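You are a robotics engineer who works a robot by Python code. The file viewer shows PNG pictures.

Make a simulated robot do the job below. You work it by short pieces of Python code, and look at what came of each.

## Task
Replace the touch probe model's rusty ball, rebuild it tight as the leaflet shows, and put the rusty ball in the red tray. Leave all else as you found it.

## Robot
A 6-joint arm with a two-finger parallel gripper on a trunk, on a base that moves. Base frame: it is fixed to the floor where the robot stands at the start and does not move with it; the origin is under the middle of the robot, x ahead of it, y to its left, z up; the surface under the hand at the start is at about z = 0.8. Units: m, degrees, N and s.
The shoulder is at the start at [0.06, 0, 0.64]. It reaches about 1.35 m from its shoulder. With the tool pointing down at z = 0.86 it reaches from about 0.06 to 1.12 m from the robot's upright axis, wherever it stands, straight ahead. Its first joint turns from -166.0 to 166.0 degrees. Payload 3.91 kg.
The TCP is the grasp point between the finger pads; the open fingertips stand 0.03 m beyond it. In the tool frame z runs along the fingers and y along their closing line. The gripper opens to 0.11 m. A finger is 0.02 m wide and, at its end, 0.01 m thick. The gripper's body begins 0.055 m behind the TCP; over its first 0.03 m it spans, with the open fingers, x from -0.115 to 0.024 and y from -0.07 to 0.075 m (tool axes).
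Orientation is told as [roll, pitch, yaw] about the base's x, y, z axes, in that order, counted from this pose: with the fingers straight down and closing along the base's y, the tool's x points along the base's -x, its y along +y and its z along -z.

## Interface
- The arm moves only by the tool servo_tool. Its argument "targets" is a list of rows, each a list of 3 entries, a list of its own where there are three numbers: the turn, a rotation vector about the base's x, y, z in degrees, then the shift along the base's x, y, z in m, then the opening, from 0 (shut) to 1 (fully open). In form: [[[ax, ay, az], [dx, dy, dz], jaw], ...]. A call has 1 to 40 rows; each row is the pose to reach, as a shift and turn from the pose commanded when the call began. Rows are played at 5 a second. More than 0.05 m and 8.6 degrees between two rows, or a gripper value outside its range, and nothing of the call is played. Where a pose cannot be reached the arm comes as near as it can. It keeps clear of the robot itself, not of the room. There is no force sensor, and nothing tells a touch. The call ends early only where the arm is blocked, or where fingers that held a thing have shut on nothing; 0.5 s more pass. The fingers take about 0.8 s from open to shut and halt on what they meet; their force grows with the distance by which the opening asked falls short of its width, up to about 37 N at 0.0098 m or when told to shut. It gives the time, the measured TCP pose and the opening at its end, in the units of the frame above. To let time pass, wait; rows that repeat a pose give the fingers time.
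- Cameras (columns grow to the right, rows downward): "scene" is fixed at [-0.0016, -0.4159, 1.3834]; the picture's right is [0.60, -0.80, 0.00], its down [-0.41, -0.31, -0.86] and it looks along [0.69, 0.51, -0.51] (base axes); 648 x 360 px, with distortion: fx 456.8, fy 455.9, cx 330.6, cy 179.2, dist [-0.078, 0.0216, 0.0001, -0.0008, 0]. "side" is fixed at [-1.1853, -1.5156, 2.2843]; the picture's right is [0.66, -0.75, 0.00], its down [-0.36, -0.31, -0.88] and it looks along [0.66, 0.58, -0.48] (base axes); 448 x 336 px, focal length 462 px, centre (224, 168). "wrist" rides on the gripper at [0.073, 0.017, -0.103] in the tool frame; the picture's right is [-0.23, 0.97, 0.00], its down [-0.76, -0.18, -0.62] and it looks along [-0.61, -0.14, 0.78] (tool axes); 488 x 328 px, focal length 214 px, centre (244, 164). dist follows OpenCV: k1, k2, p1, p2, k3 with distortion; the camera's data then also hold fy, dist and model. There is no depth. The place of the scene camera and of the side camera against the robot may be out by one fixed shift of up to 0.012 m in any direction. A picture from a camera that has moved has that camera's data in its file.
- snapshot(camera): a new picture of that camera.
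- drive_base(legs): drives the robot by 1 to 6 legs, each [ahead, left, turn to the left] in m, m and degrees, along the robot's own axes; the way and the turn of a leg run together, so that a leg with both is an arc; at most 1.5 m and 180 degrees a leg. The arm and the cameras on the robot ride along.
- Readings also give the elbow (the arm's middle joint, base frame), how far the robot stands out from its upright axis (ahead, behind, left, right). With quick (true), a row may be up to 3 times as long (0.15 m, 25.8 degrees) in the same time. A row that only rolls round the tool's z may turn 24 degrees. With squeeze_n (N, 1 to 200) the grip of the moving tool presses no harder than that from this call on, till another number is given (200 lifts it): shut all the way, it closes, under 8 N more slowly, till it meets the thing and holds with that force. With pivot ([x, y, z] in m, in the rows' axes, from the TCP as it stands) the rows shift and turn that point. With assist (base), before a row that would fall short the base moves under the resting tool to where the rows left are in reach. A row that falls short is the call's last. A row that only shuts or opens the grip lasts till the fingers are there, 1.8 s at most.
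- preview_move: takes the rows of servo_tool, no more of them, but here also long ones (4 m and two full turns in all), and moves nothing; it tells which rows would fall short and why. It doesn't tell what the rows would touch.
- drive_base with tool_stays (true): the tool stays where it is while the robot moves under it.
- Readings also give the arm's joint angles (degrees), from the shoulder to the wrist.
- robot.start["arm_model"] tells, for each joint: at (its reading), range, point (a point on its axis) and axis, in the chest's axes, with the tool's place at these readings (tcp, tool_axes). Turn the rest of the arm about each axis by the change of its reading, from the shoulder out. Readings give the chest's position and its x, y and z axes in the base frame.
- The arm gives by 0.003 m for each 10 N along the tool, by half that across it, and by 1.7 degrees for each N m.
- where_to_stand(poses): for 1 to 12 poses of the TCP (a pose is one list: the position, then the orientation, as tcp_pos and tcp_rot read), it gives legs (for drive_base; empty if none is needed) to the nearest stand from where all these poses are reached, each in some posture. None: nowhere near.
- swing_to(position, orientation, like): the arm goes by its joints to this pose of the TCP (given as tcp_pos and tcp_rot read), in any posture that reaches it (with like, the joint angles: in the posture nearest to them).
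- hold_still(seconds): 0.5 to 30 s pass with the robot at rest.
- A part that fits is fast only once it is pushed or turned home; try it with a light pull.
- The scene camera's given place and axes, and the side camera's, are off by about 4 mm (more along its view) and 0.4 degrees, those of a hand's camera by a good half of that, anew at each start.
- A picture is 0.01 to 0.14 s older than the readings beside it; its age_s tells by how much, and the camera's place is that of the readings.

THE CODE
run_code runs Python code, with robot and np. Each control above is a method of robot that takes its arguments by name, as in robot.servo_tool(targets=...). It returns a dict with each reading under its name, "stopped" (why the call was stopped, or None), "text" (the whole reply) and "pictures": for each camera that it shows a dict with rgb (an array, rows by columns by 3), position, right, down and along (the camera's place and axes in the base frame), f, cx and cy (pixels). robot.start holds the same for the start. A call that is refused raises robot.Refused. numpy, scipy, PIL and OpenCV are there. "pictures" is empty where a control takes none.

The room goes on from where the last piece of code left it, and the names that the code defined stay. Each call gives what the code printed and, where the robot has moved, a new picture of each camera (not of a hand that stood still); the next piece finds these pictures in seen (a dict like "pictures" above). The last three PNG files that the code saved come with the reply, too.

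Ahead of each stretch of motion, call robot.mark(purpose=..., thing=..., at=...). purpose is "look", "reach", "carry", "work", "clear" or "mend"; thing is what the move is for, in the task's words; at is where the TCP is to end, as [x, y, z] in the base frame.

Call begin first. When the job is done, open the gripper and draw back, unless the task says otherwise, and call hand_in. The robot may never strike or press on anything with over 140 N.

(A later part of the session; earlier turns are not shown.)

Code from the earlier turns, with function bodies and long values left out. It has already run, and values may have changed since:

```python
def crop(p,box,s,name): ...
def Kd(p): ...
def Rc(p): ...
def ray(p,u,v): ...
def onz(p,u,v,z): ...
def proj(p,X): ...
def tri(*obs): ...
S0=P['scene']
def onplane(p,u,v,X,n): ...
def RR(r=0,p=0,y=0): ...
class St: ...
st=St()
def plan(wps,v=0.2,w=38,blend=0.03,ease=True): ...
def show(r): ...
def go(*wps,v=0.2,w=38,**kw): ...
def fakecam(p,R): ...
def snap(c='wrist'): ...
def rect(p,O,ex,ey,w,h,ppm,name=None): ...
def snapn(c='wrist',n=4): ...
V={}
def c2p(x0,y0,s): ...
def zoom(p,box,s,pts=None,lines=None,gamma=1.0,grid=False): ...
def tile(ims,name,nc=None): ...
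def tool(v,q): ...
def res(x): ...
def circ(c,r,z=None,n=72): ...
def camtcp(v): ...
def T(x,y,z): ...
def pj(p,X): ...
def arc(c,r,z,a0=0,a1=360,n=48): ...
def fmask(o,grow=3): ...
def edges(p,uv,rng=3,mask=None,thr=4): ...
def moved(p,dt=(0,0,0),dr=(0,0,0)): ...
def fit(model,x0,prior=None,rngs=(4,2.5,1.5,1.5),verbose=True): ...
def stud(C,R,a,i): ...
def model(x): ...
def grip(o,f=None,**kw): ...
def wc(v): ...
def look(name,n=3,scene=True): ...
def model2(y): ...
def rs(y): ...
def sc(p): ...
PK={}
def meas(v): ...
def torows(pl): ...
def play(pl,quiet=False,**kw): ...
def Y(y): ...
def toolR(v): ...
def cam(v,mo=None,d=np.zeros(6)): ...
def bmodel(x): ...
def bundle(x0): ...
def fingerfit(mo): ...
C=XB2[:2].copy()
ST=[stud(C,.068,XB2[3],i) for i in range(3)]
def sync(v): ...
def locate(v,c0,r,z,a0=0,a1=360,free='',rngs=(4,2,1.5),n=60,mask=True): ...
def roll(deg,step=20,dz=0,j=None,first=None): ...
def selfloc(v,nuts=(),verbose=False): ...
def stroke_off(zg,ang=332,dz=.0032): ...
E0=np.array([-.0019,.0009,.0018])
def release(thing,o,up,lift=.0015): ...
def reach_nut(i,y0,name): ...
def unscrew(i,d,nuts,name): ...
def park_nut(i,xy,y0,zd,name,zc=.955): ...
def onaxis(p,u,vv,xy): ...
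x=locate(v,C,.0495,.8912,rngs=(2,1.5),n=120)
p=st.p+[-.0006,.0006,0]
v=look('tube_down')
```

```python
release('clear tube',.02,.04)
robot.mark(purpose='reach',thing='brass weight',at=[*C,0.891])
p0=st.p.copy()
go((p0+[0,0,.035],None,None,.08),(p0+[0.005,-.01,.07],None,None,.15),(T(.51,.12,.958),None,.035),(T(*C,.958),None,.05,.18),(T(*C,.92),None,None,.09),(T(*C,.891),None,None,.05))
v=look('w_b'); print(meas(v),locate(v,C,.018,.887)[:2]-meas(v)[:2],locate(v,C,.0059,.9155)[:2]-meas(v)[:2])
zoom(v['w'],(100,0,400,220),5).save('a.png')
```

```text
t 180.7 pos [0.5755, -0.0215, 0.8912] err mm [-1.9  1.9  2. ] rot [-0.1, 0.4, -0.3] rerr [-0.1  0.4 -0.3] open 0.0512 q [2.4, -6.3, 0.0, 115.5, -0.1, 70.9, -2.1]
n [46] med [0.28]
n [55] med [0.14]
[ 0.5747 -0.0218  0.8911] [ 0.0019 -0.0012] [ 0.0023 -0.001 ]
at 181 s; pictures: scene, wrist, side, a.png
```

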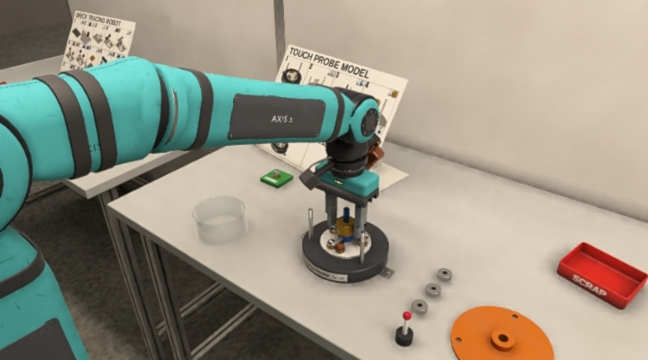

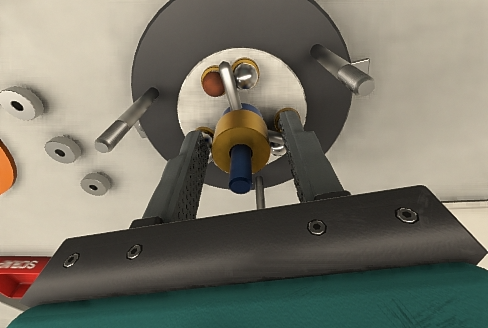

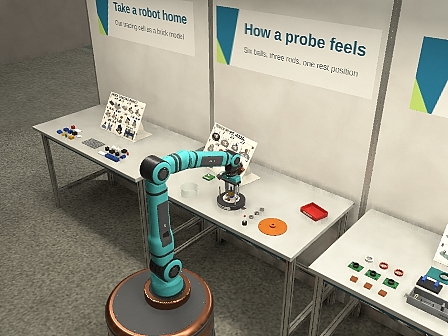

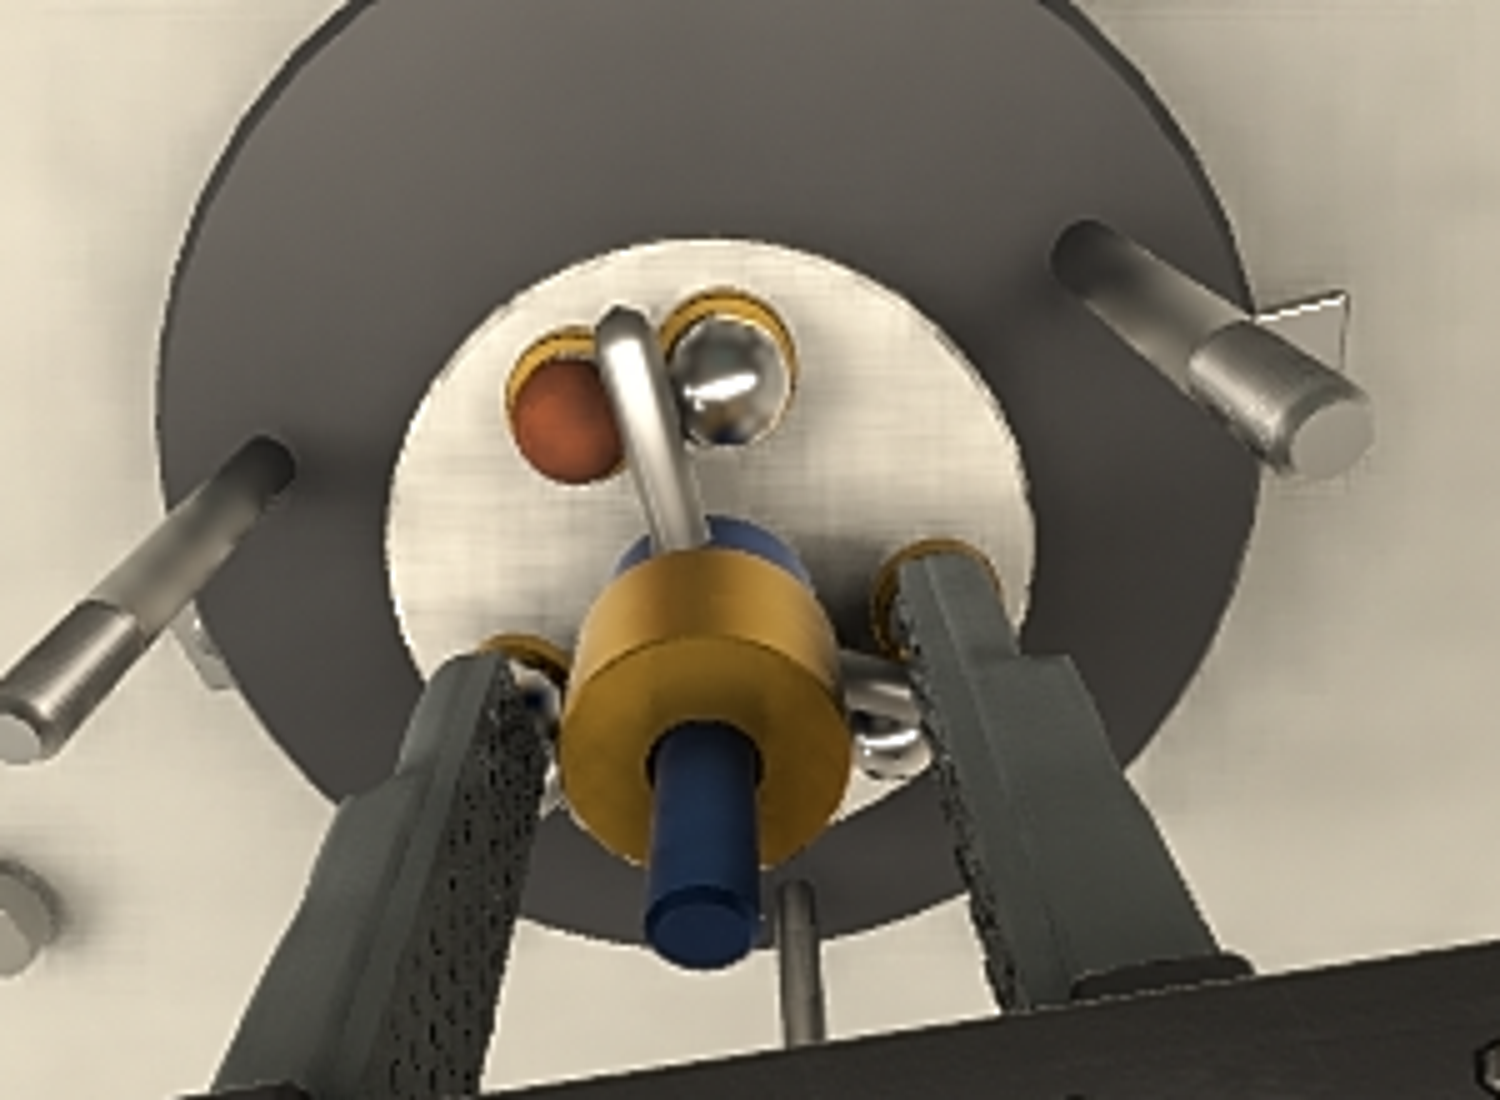

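```python
def imodel(x):
    out=[]
    for j,(k,fl) in enumerate(IK):
        v=V[k]; c=cam(v,None,x[14+6*j:20+6*j]); ad=lambda X: out.append((v['c'],pj(c,X),v['m']))
        for i in range(3): ad(arc(ST[i],x[0],x[1],n=24))
        if 'b' in fl: ad(arc(C,x[2],x[3],n=150))
        if 'd' in fl: ad(arc(C,x[4],x[5],n=100))
        if 'w' in fl: ad(arc(x[10:12],x[6],x[7]))
        if 's' in fl:
            a=np.degrees(np.arctan2(C[1]-c['position'][1],C[0]-c['position'][0])); ad(arc(x[12:14],x[8],x[9],a-85,a+85,n=24))
        if 'L' in fl: ad(arc(C,.08,.8947,n=150))
    return out
IK=[('tube_a','bws'),('tube_b','bws'),('w_b','bdws'),('lid_b','Ls'),('tube_up','bdws')]
n=len(IK)
XI,sd=fit(imodel,np.r_[.003,.909,.0845,.836,.0485,.841,.018,.887,.006,.9155,C,C,np.zeros(6*n)],lambda x:x[14:]/np.tile([.0004]*3+[.0007]*3,n),rngs=(3,2,1.5,1.2))
print(XI[:14],sd[:14],XI[14:].reshape(-1,6)*1000,sep='\n')
print('hand',meas(V['w_b'])+XI[26:29])
zoom(v['w'],(100,0,400,220),5,lines=[uv for p,uv,m in imodel(XI) if p is v['c']]).save('a.png')
```

```text
n [18, 22, 24, 92, 33, 24, 0, 0, 21, 72, 34, 23, 0, 23, 23, 87, 64, 32, 21, 0, 24, 24, 24, 97, 19, 23, 24, 94, 97, 38, 23] med [0.1, 0.17, 0.21, 0.16, 0.3, 0.33, None, None, 0.15, 0.15, 0.24, 0.14, None, 0.17, 0.18, 0.2, 0.19, 0.25, 0.12, None, 0.14, 0.22, 0.29, 0.23, 0.21, 0.24, 0.2, 0.15, 0.2, 0.37, 0.21]
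[ 0.003   0.9104  0.0848  0.8343  0.0494  0.8418  0.0179  0.888   0.0059  0.9161  0.5749 -0.0227  0.5753 -0.0225]
[0.     0.0001 0.0001 0.0002 0.     0.0002 0.     0.0003 0.0001 0.0002 0.0001 0.0001 0.0001 0.0001]
[[-0.1565  0.6388 -0.3281  0.2656  0.3422  0.1938]
 [-0.1692  0.3669  0.4088  0.1472 -0.0697  0.0553]
 [-0.6138 -0.0121 -0.5501  0.3986  0.3319  0.9058]
 [-0.262  -0.8165  0.1571  0.2443  0.3169  0.4196]
 [ 0.3589  0.3465  0.3175  0.7631 -0.6708 -0.3628]]
hand [ 0.5741 -0.0218  0.8906]
at 181 s; pictures: a.png
```

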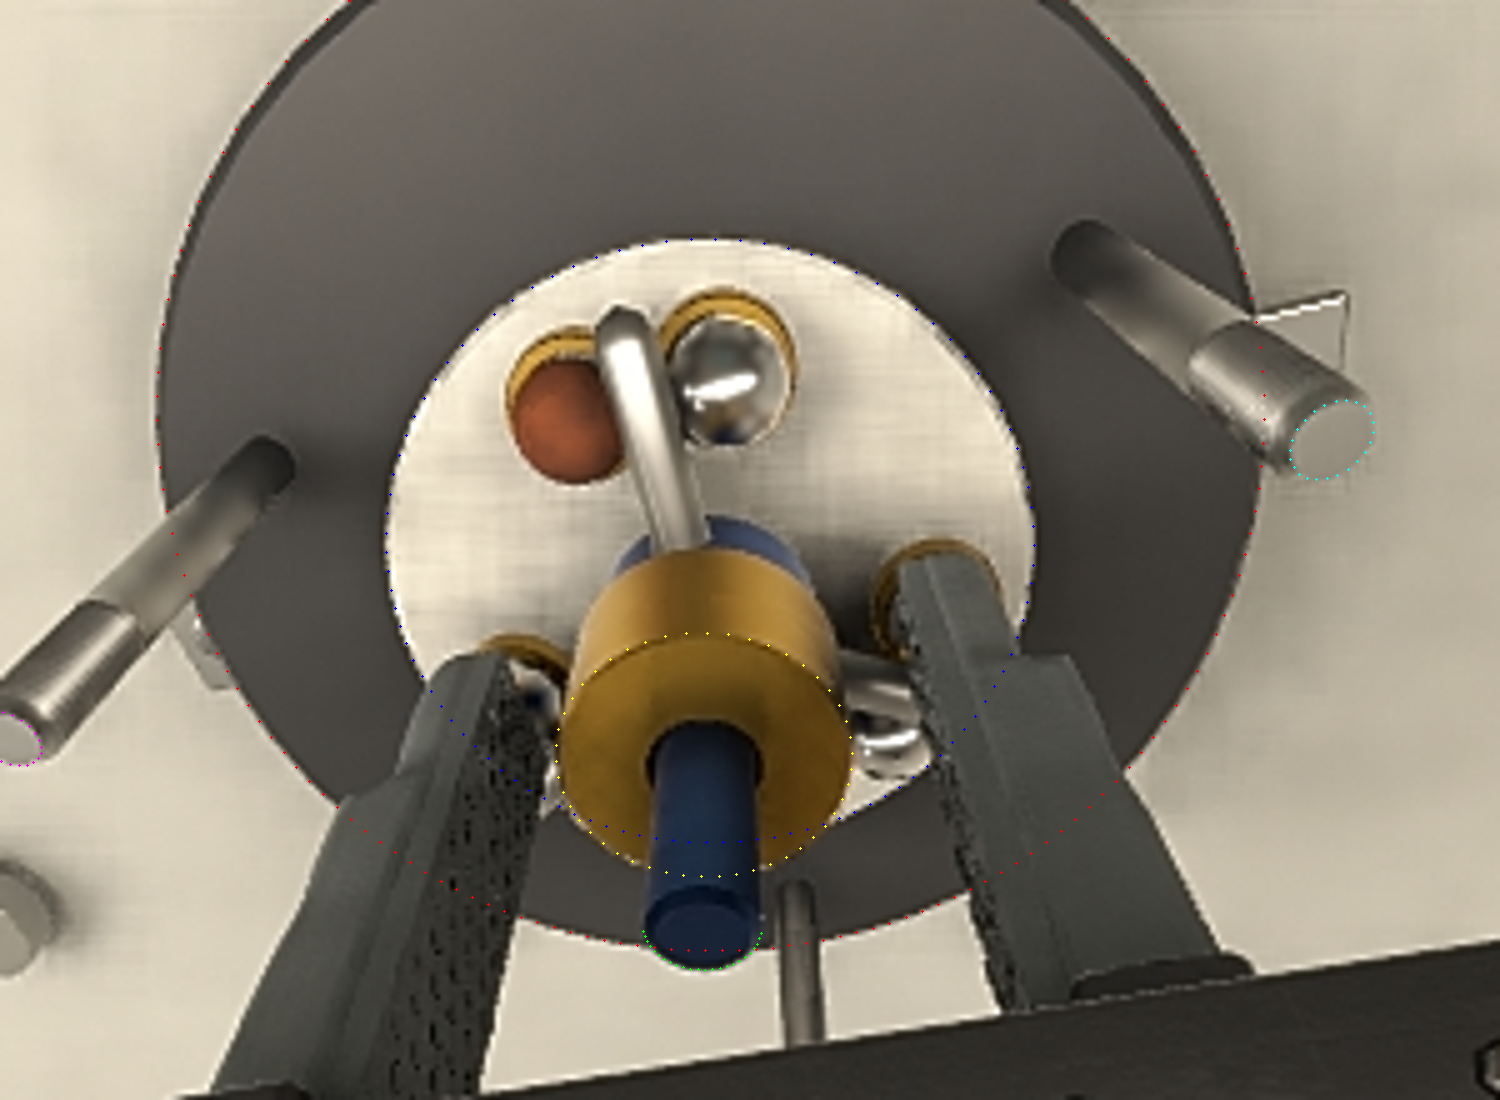

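```python
def selfloc2(v,fl='bd',verbose=False,full=False):
    def m(d):
        c=cam(v,None,d); Xs=[arc(ST[i],XI[0],XI[1],n=24) for i in range(3)]
        if 'b' in fl: Xs.append(arc(C,XI[2],XI[3],n=150))
        if 'd' in fl: Xs.append(arc(C,XI[4],XI[5],n=120))
        return [(v['c'],pj(c,X),v['m']) for X in Xs]
    toolR(v); d,sd=fit(m,np.zeros(6),lambda d:d/np.r_[[.0007]*3,[.0007]*3],rngs=(2.5,1.5,1.2),verbose=verbose)
    v['d']=d; v['cc']=cam(v,None,d); v['ps']=v['pm']+d[:3]
    return v['ps']
p=st.p+[.0008,-.0005,0]
play([(p,st.R,.042/.11),(p,st.R,0)],squeeze_n=25)
v=look('w_g'); print(meas(v),selfloc2(v))
```

```text
t 182.0 pos [0.5744, -0.0226, 0.891] err mm [-3.8  1.3  1.8] rot [-0.3, -0.1, -0.3] rerr [-0.3 -0.1 -0.3] open 0.0361 q [2.4, -6.3, 0.0, 115.6, -0.3, 70.5, -2.0]
[ 0.5754 -0.0224  0.8903] [ 0.575  -0.0221  0.8903]
at 182 s; pictures: scene, wrist, side
```

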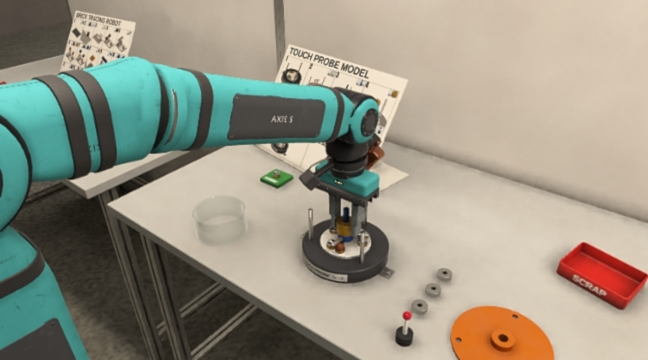

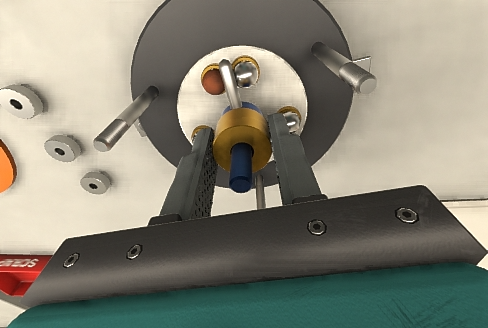

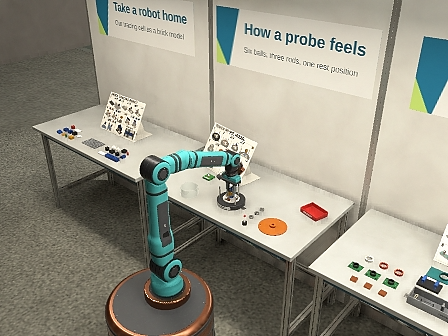

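```python
robot.mark(purpose='carry',thing='brass weight',at=[.59,.24,0.832])
go((p+[0,0,.01],None,None,.025),(p+[0,0,.068],None,None,.04))
v=look('w_up'); print(meas(v),selfloc2(v))
tile([zoom(V['w_g']['w'],(150,20,340,200),4),zoom(v['w'],(150,20,340,200),4)],'a.png')
zoom(v['s'],(295,170,400,290),9,gamma=.85).save('b.png')
```

```text
t 184.5 pos [0.576, -0.024, 0.9581] err mm [-2.2 -0.1  0.9] rot [-0.3, 0.0, -0.3] rerr [-0.3  0.  -0.3] open 0.0361 q [2.6, -7.4, 0.0, 109.4, -0.3, 77.8, -2.3]
[ 0.5763 -0.0242  0.958 ] [ 0.5767 -0.024   0.9586]
at 184 s; pictures: scene, wrist, side, a.png, b.png
```

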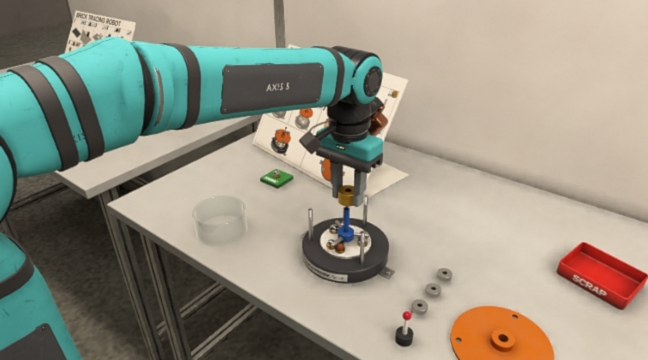

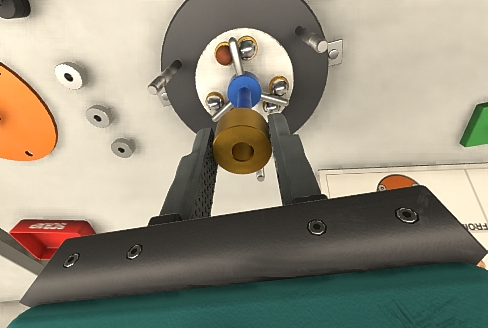

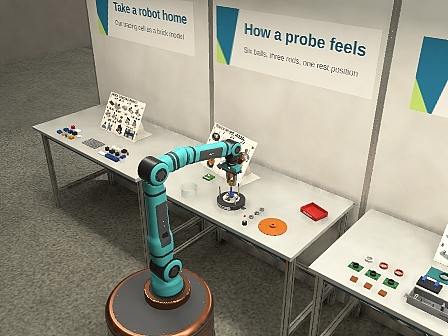

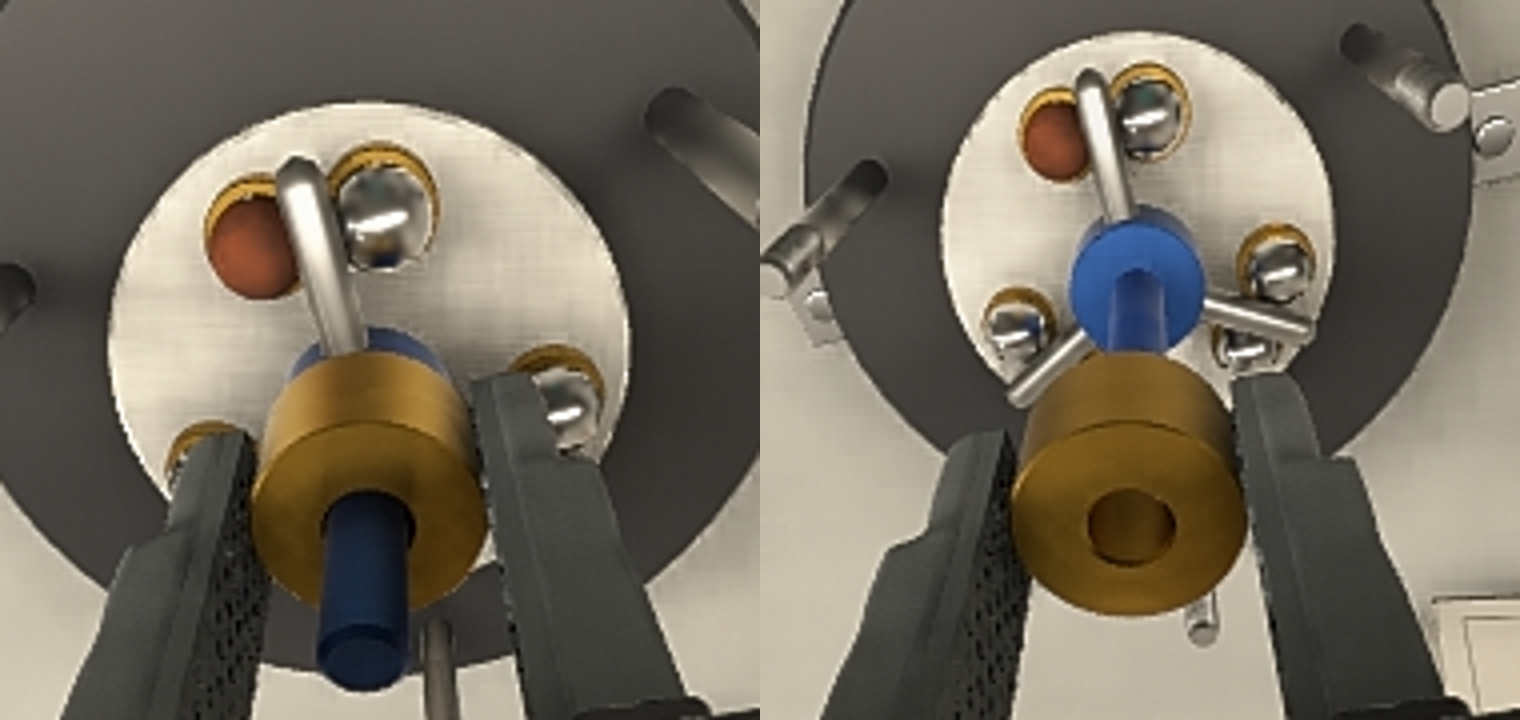

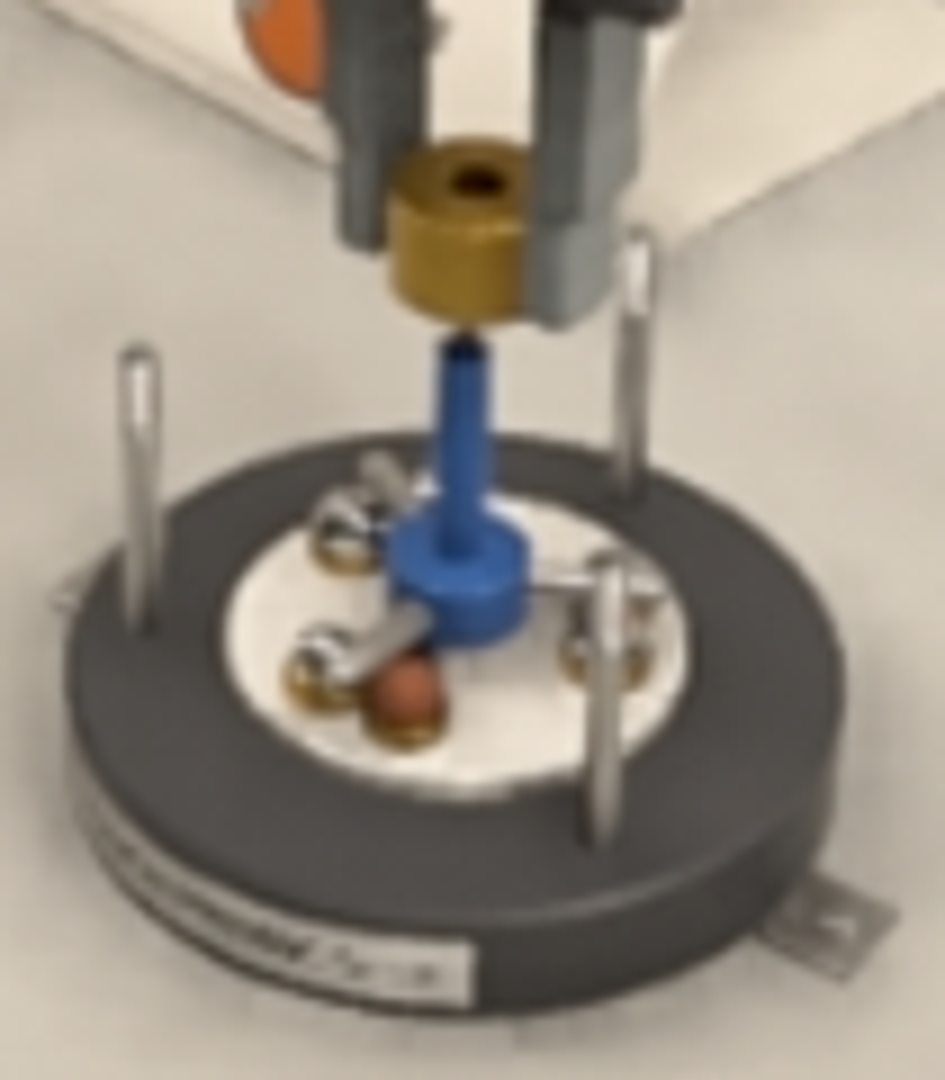

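```python
for k,fl in(('tube_a','b'),('tube_b','b'),('w_b','bd'),('tube_up','bd')): selfloc2(V[k],fl)
def sph(c,X,r,n=40):
    d=np.array(X)-c['position']; L=np.linalg.norm(d); d/=L; e1=np.cross(d,c['down']); e1/=np.linalg.norm(e1); e2=np.cross(d,e1)
    a=np.linspace(0,2*np.pi,n,endpoint=False)[:,None]
    return np.array(X)-d*r*r/L+r*np.sqrt(1-r*r/L/L)*(np.cos(a)*e1+np.sin(a)*e2)
def near(c,xy): return np.degrees(np.arctan2(c['position'][1]-xy[1],c['position'][0]-xy[0]))
def E(k,X): v=V[k]; return (v['c'],pj(v['cc'],X),v['m'])
ks=['tube_a','tube_b','w_b','w_g','w_up']
print('rusty',fit(lambda x:[E(k,sph(V[k]['cc'],x[:3],x[3])) for k in ks],[.5424,-.0330,.852,.008],rngs=(2,1.5,1)))
print('weight bottom',fit(lambda x:[E(k,arc(XI[10:12],.0179,x[0],near(V[k]['cc'],C)-60,near(V[k]['cc'],C)+60,24)) for k in ks[:3]],[.865],rngs=(2,1.5,1)))
print('hub top',fit(lambda x:[E('w_up',arc(C,x[0],x[1]))],[.015,.865],rngs=(2,1.5,1)))
print('hub bottom',fit(lambda x:[E(k,arc(C,.015,x[0],near(V[k]['cc'],C)-50,near(V[k]['cc'],C)+50,24)) for k in ks],[.849],rngs=(2,1.5,1)))
Sx=sc(V['w_up']['s'])
cs=[(C,.015,.866),(C,.015,.849),([.5424,-.033],.0102,.8418),([.5424,-.033],.0102,.847)]
zoom(Sx,(320,215,375,265),18,gamma=.85,lines=[pj(Sx,arc(*k,n=50)) for k in cs]).save('b.png')
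v=V['tube_down']; zoom(v['w'],(15,205,95,265),14,lines=[pj(cam(v),arc(*k,n=30)) for k in cs[2:]]).save('a.png')
```

```text
n [29, 33, 27, 28, 33] med [0.25, 0.2, 0.17, 0.19, 0.17]
rusty (array([ 0.5428, -0.033 ,  0.8504,  0.0081]), array([0.0001, 0.    , 0.0003, 0.    ]))
n [19, 19, 22] med [0.24, 0.13, 0.19]
weight bottom (array([0.8653]), array([0.0001]))
n [39] med [0.18]
hub top (array([0.0159, 0.8632]), array([0.0001, 0.0003]))
n [19, 17, 20, 21, 21] med [0.14, 0.3, 0.14, 0.2, 0.3]
hub bottom (array([0.8462]), array([0.0001]))
at 184 s; pictures: b.png, a.png
```

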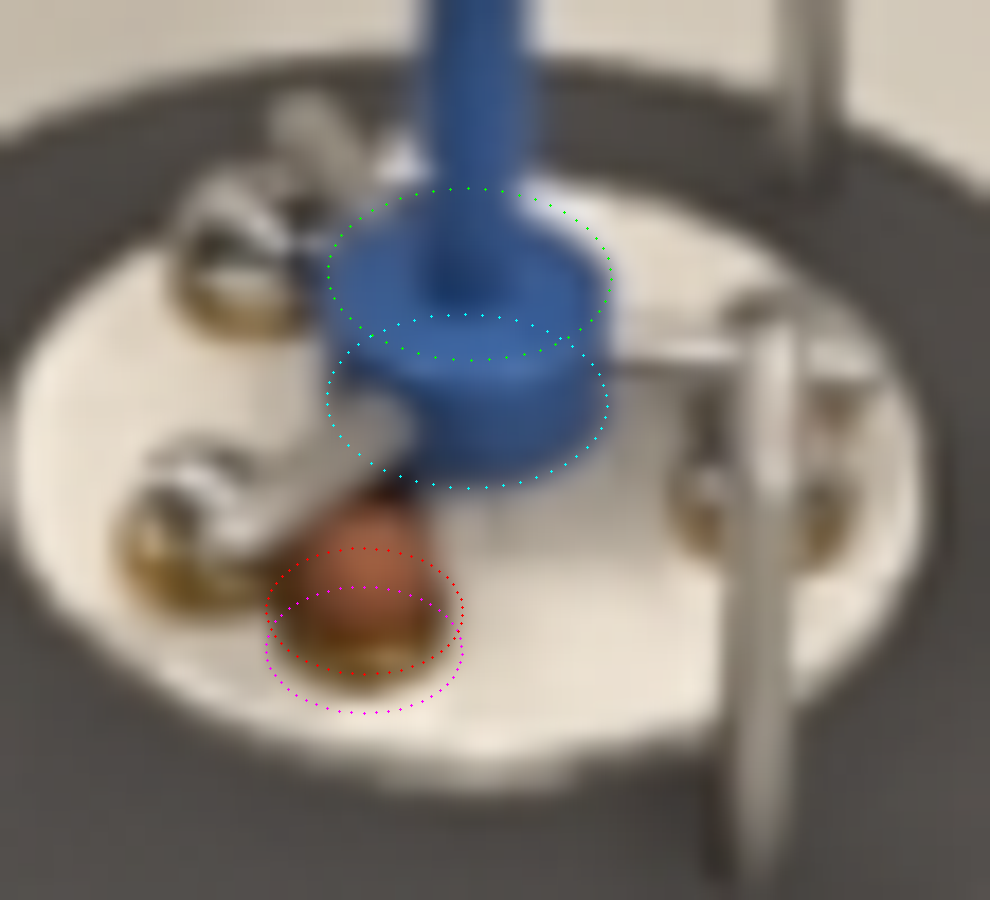

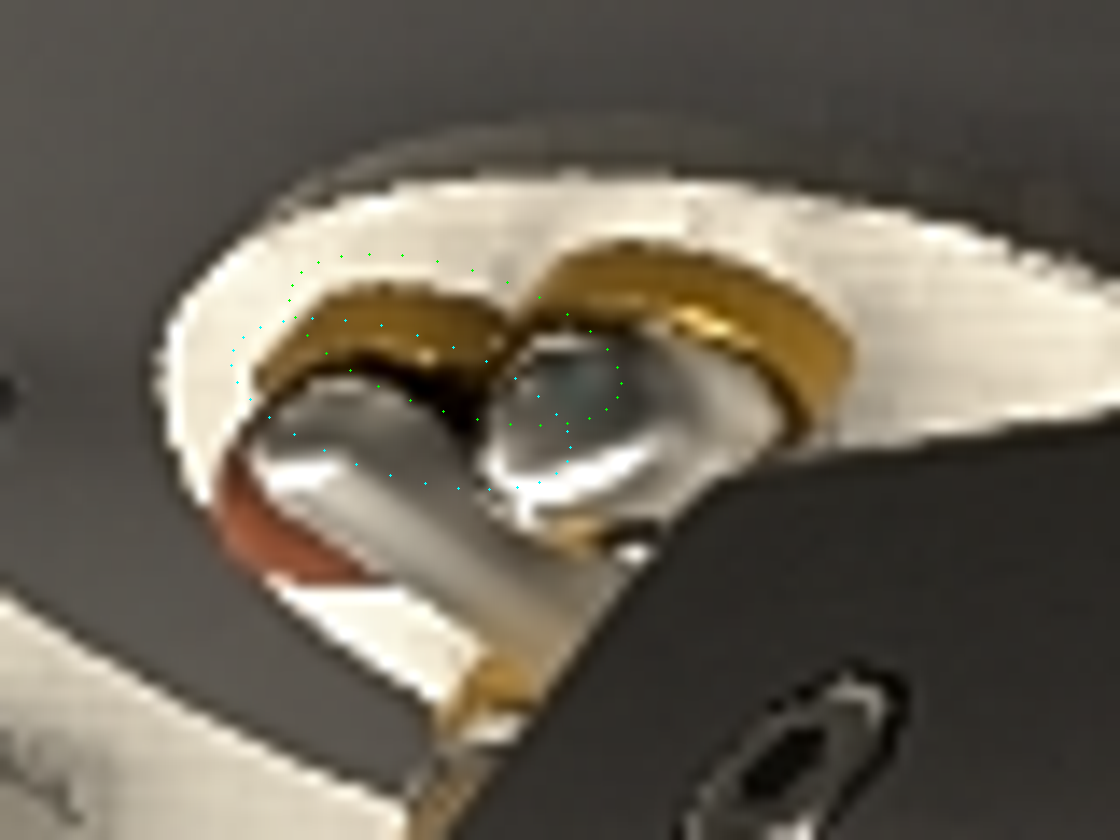

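```python
st.e=E0.copy()
robot.mark(purpose='carry',thing='brass weight',at=[.59,.26,0.8328])
go((T(.584,.14,.958),None,None),(T(.59,.255,.905),None,None),(T(.59,.26,.86),None,None,.14),(T(.59,.26,.843),None,None,.06),(T(.59,.26,.8315),None,None,.02))
v=look('w_down'); PK['w']=meas(v); print(PK['w'])
assert v['o']>.03 and (meas(v)-st.p)[2]>.0022
release('brass weight',.05,.04)
robot.mark(purpose='reach',thing='rod carrier',at=[*C,0.898])
p0=st.p.copy()
go((p0+[0,0,.035],None,None,.08),(T(.589,.24,.915),None,None,.15),quiet=True)
v=look('w_left')
go((T(.584,.14,.958),None,.04),(T(*C,.958),None,.028,.18),(T(*C,.925),None,None,.09),(T(*C,.898),None,.024,.05))
v=look('sp_b'); print(meas(v),selfloc2(v))
zoom(v['w'],(100,0,400,220),5).save('a.png');zoom(V['w_left']['w'],(100,0,400,220),5).save('b.png')
```

```text
t 187.7 pos [0.5901, 0.2616, 0.8323] err mm [-1.8  2.5  2.6] rot [-0.1, -0.1, -0.2] rerr [-0.1 -0.1 -0.2] open 0.0361 q [-26.3, 2.5, 0.0, 112.6, -0.1, 64.6, 26.6]
[0.5899 0.2613 0.8325]
t 194.3 pos [0.5758, -0.0241, 0.8982] err mm [-1.6 -0.7  2. ] rot [-0.2, 0.1, -0.4] rerr [-0.2  0.1 -0.4] open 0.0235 q [2.6, -6.3, 0.0, 114.8, -0.1, 71.5, -2.3]
[ 0.5762 -0.0239  0.8973] [ 0.5763 -0.0231  0.8982]
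at 194 s; pictures: scene, wrist, side, a.png, b.png
```

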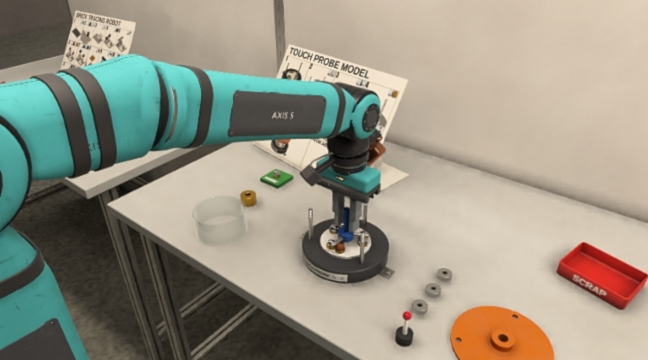

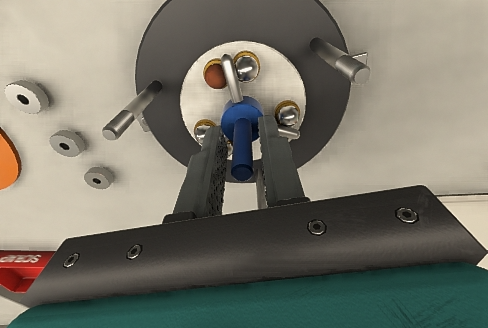

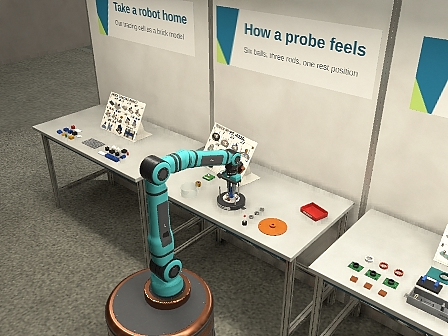

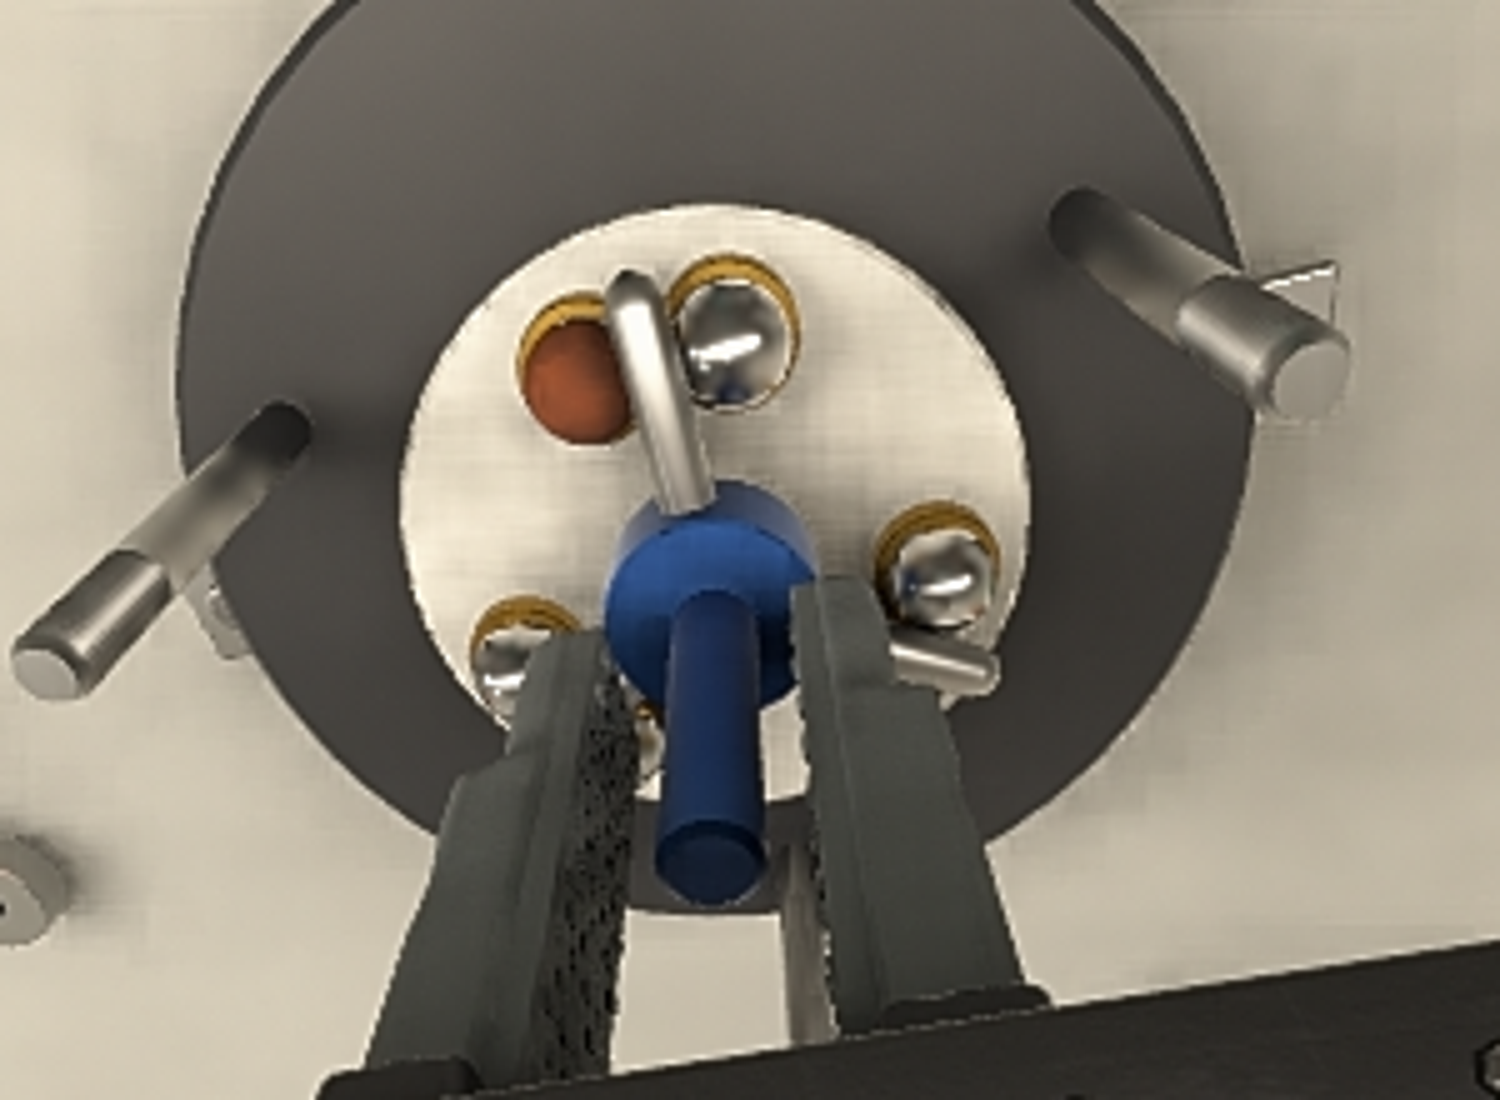

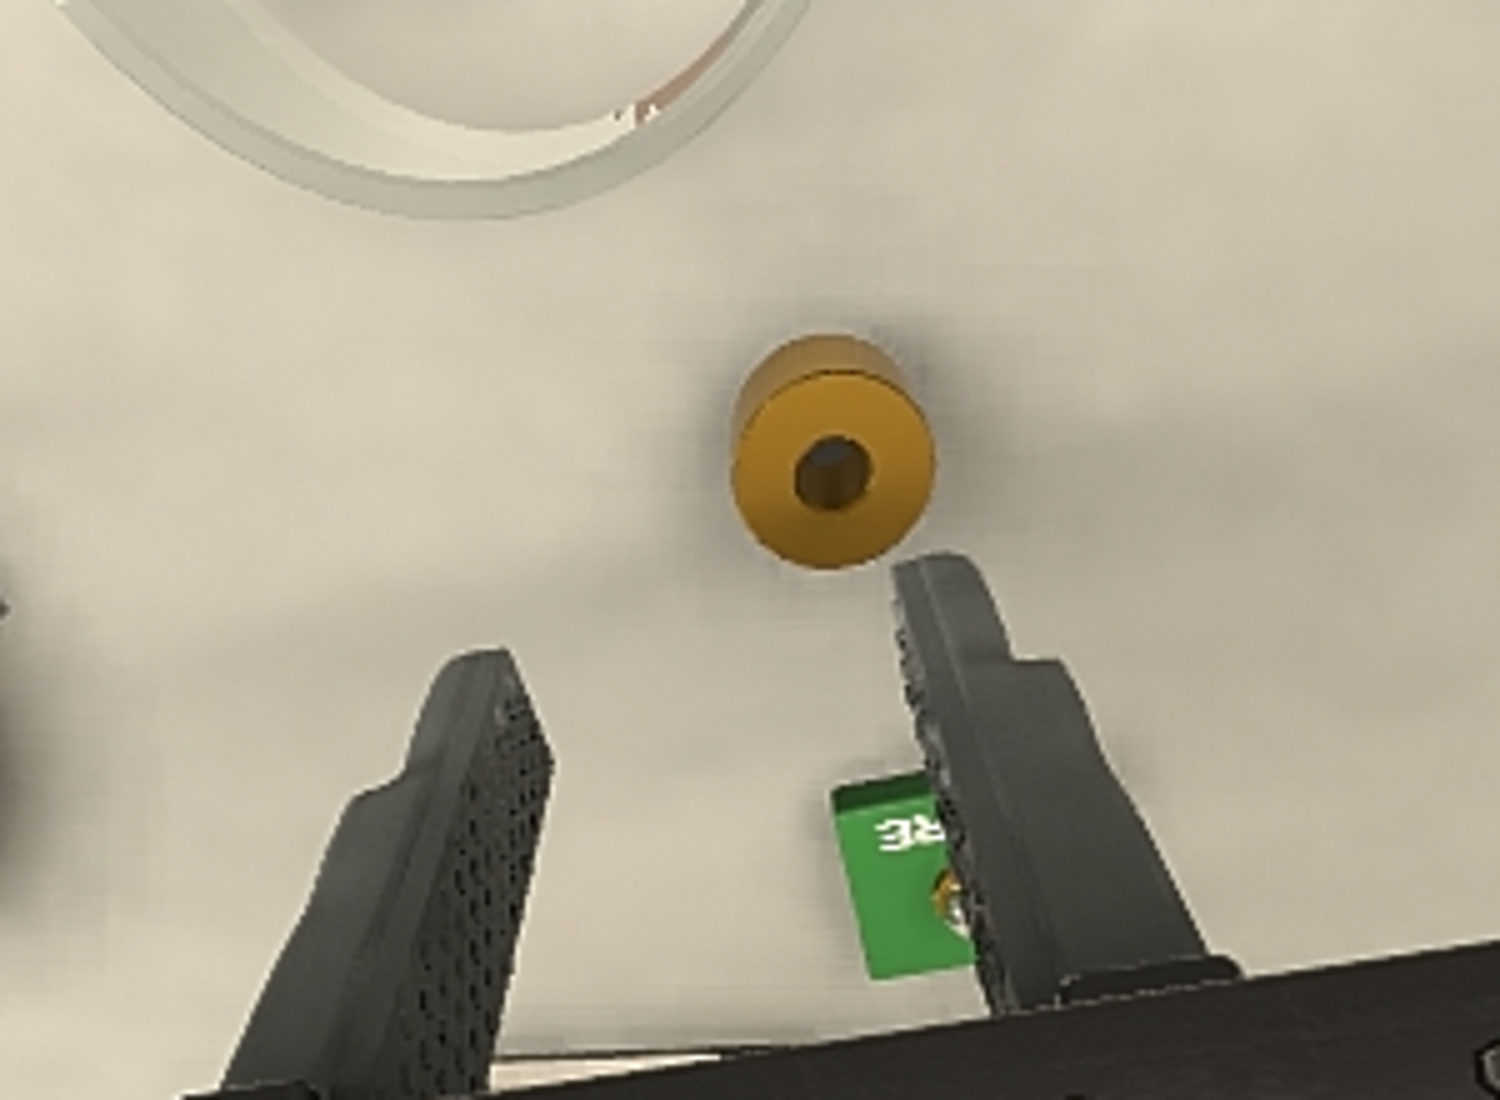

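```python
print('hub bottom',fit(lambda x:[E(k,arc(C,.0159,x[0],near(V[k]['cc'],C)-50,near(V[k]['cc'],C)+50,24)) for k in ks+['sp_b']],[.849],rngs=(2,1.5,1)))
p=st.p+[-.0006,.0005,0]
play([(p,st.R,.017/.11),(p,st.R,0)],squeeze_n=15)
v=look('sp_g'); print(meas(v),selfloc2(v))
assert .009<v['o']<.014
robot.mark(purpose='carry',thing='rod carrier',at=[.60,.165,0.856])
go((p+[0,0,.012],None,None,.025),(p+[0,0,.078],None,None,.1))
v=look('sp_up'); print(meas(v),selfloc2(v))
tile([zoom(V['sp_g']['w'],(150,10,340,200),4),zoom(v['w'],(150,10,340,200),4)],'a.png')
zoom(v['s'],(295,170,400,290),9,gamma=.85).save('b.png')
```

```text
n [20, 19, 21, 23, 20, 21] med [0.14, 0.16, 0.18, 0.24, 0.15, 0.24]
hub bottom (array([0.8491]), array([0.0001]))
t 195.6 pos [0.5751, -0.0239, 0.8988] err mm [-1.7 -1.   2.6] rot [-0.2, 0.3, -0.3] rerr [-0.2  0.3 -0.3] open 0.0119 q [2.4, -6.4, 0.0, 114.9, -0.3, 71.7, -2.0]
[ 0.5751 -0.0232  0.8984] [ 0.5747 -0.0223  0.8979]
t 197.8 pos [0.576, -0.021, 0.9763] err mm [-0.8  1.9  2.1] rot [-0.1, 0.3, -0.3] rerr [-0.1  0.3 -0.3] open 0.0118 q [2.3, -7.6, 0.0, 107.8, -0.1, 80.0, -2.0]
[ 0.5761 -0.0208  0.9763] [ 0.5752 -0.0208  0.9759]
at 198 s; pictures: scene, wrist, side, a.png, b.png
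```

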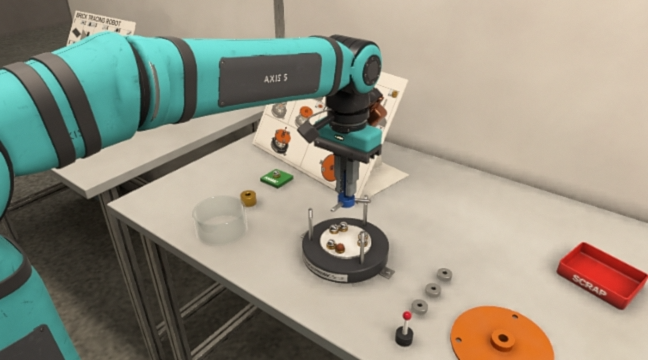

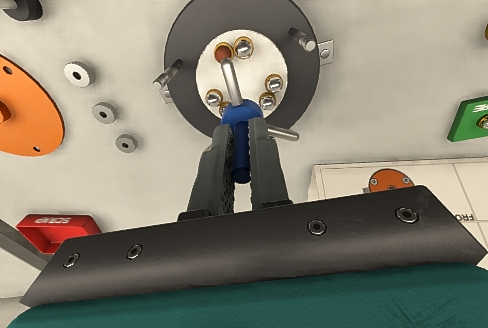

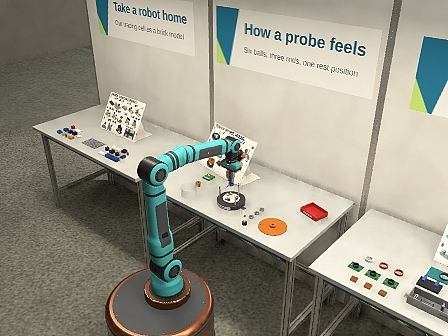

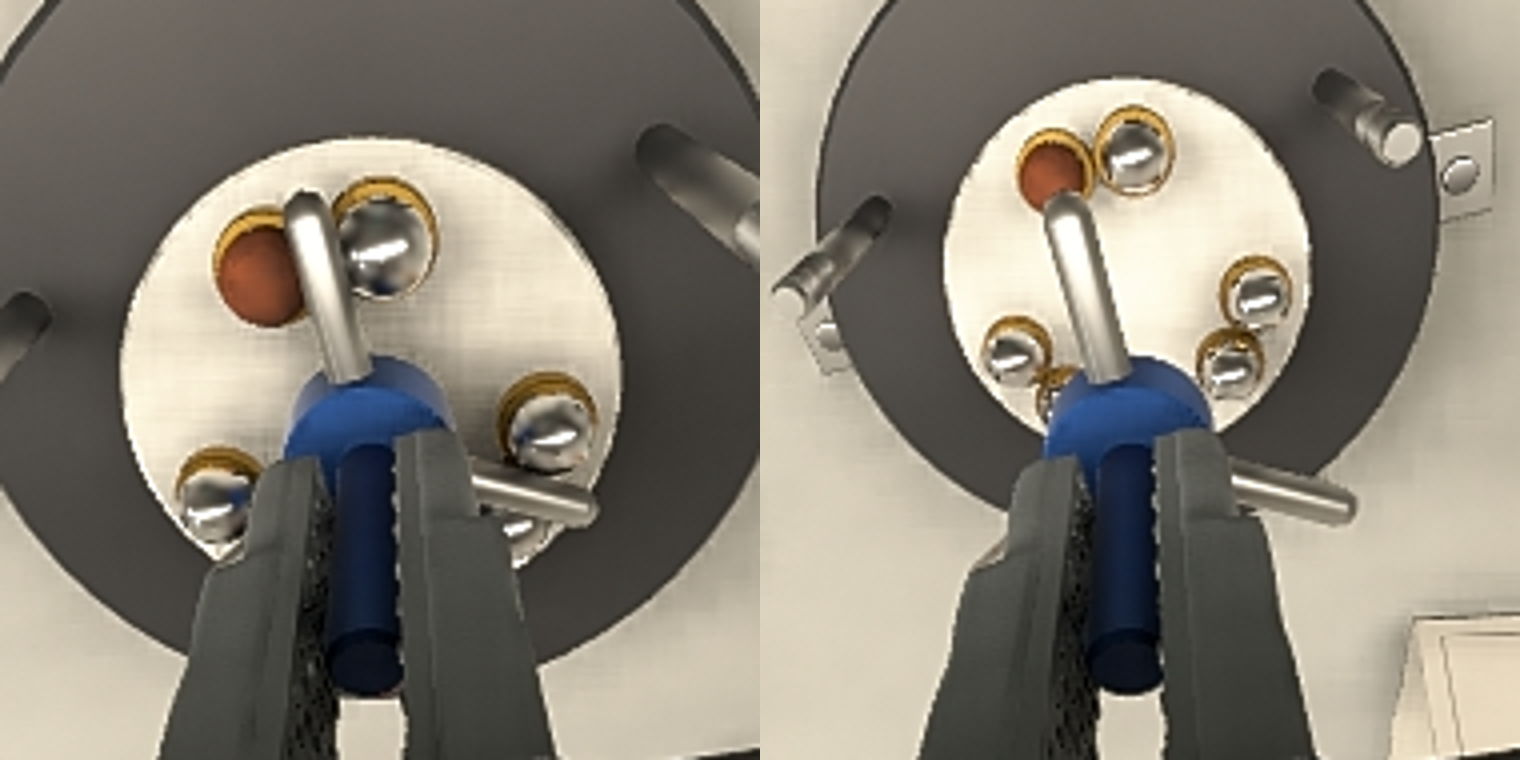

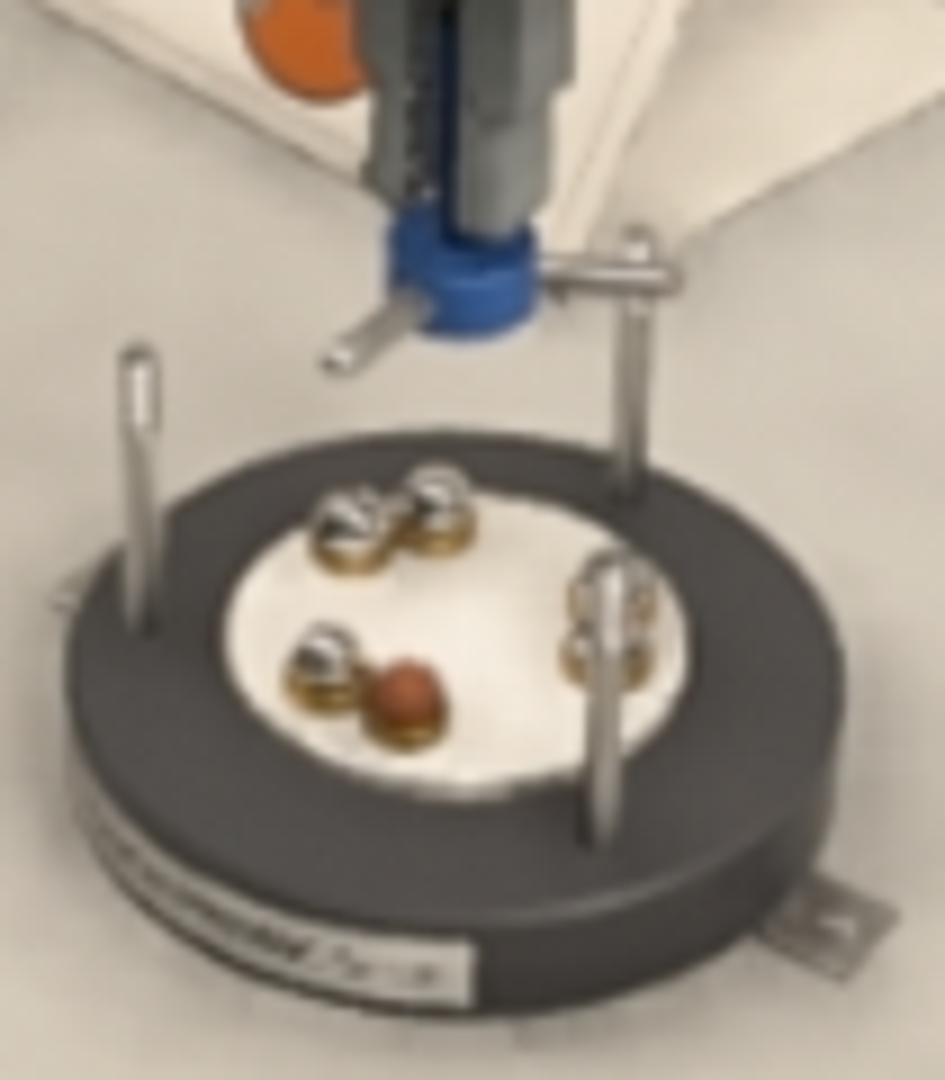

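```python
st.e=E0.copy()
robot.mark(purpose='carry',thing='rod carrier',at=[.60,.17,0.8556])
go((T(.596,.14,.975),None,None),(T(.60,.17,.94),None,None),(T(.60,.17,.882),None,None,.14),(T(.60,.17,.866),None,None,.06),(T(.60,.17,.8541),None,None,.02))
v=look('sp_down'); PK['sp']=meas(v); print(PK['sp'],meas(v)-st.p)
u=proj(sc(S0),[.6,.17,.83])[0].astype(int); b=(u[0]-35,u[1]-35,u[0]+35,u[1]+25)
tile([zoom(v['s'],b,11),zoom(v['w'],(150,10,340,200),4)],'a.png')
```

```text
t 200.9 pos [0.6006, 0.1713, 0.8562] err mm [-1.3  2.2  3.9] rot [-0.1, -0.2, -0.3] rerr [-0.1 -0.2 -0.3] open 0.0118 q [-17.6, -0.5, 0.0, 113.4, -0.1, 66.8, 17.9]
[0.6001 0.171  0.856 ] [-0.0018  0.0019  0.0037]
at 201 s; pictures: scene, wrist, side, a.png
```

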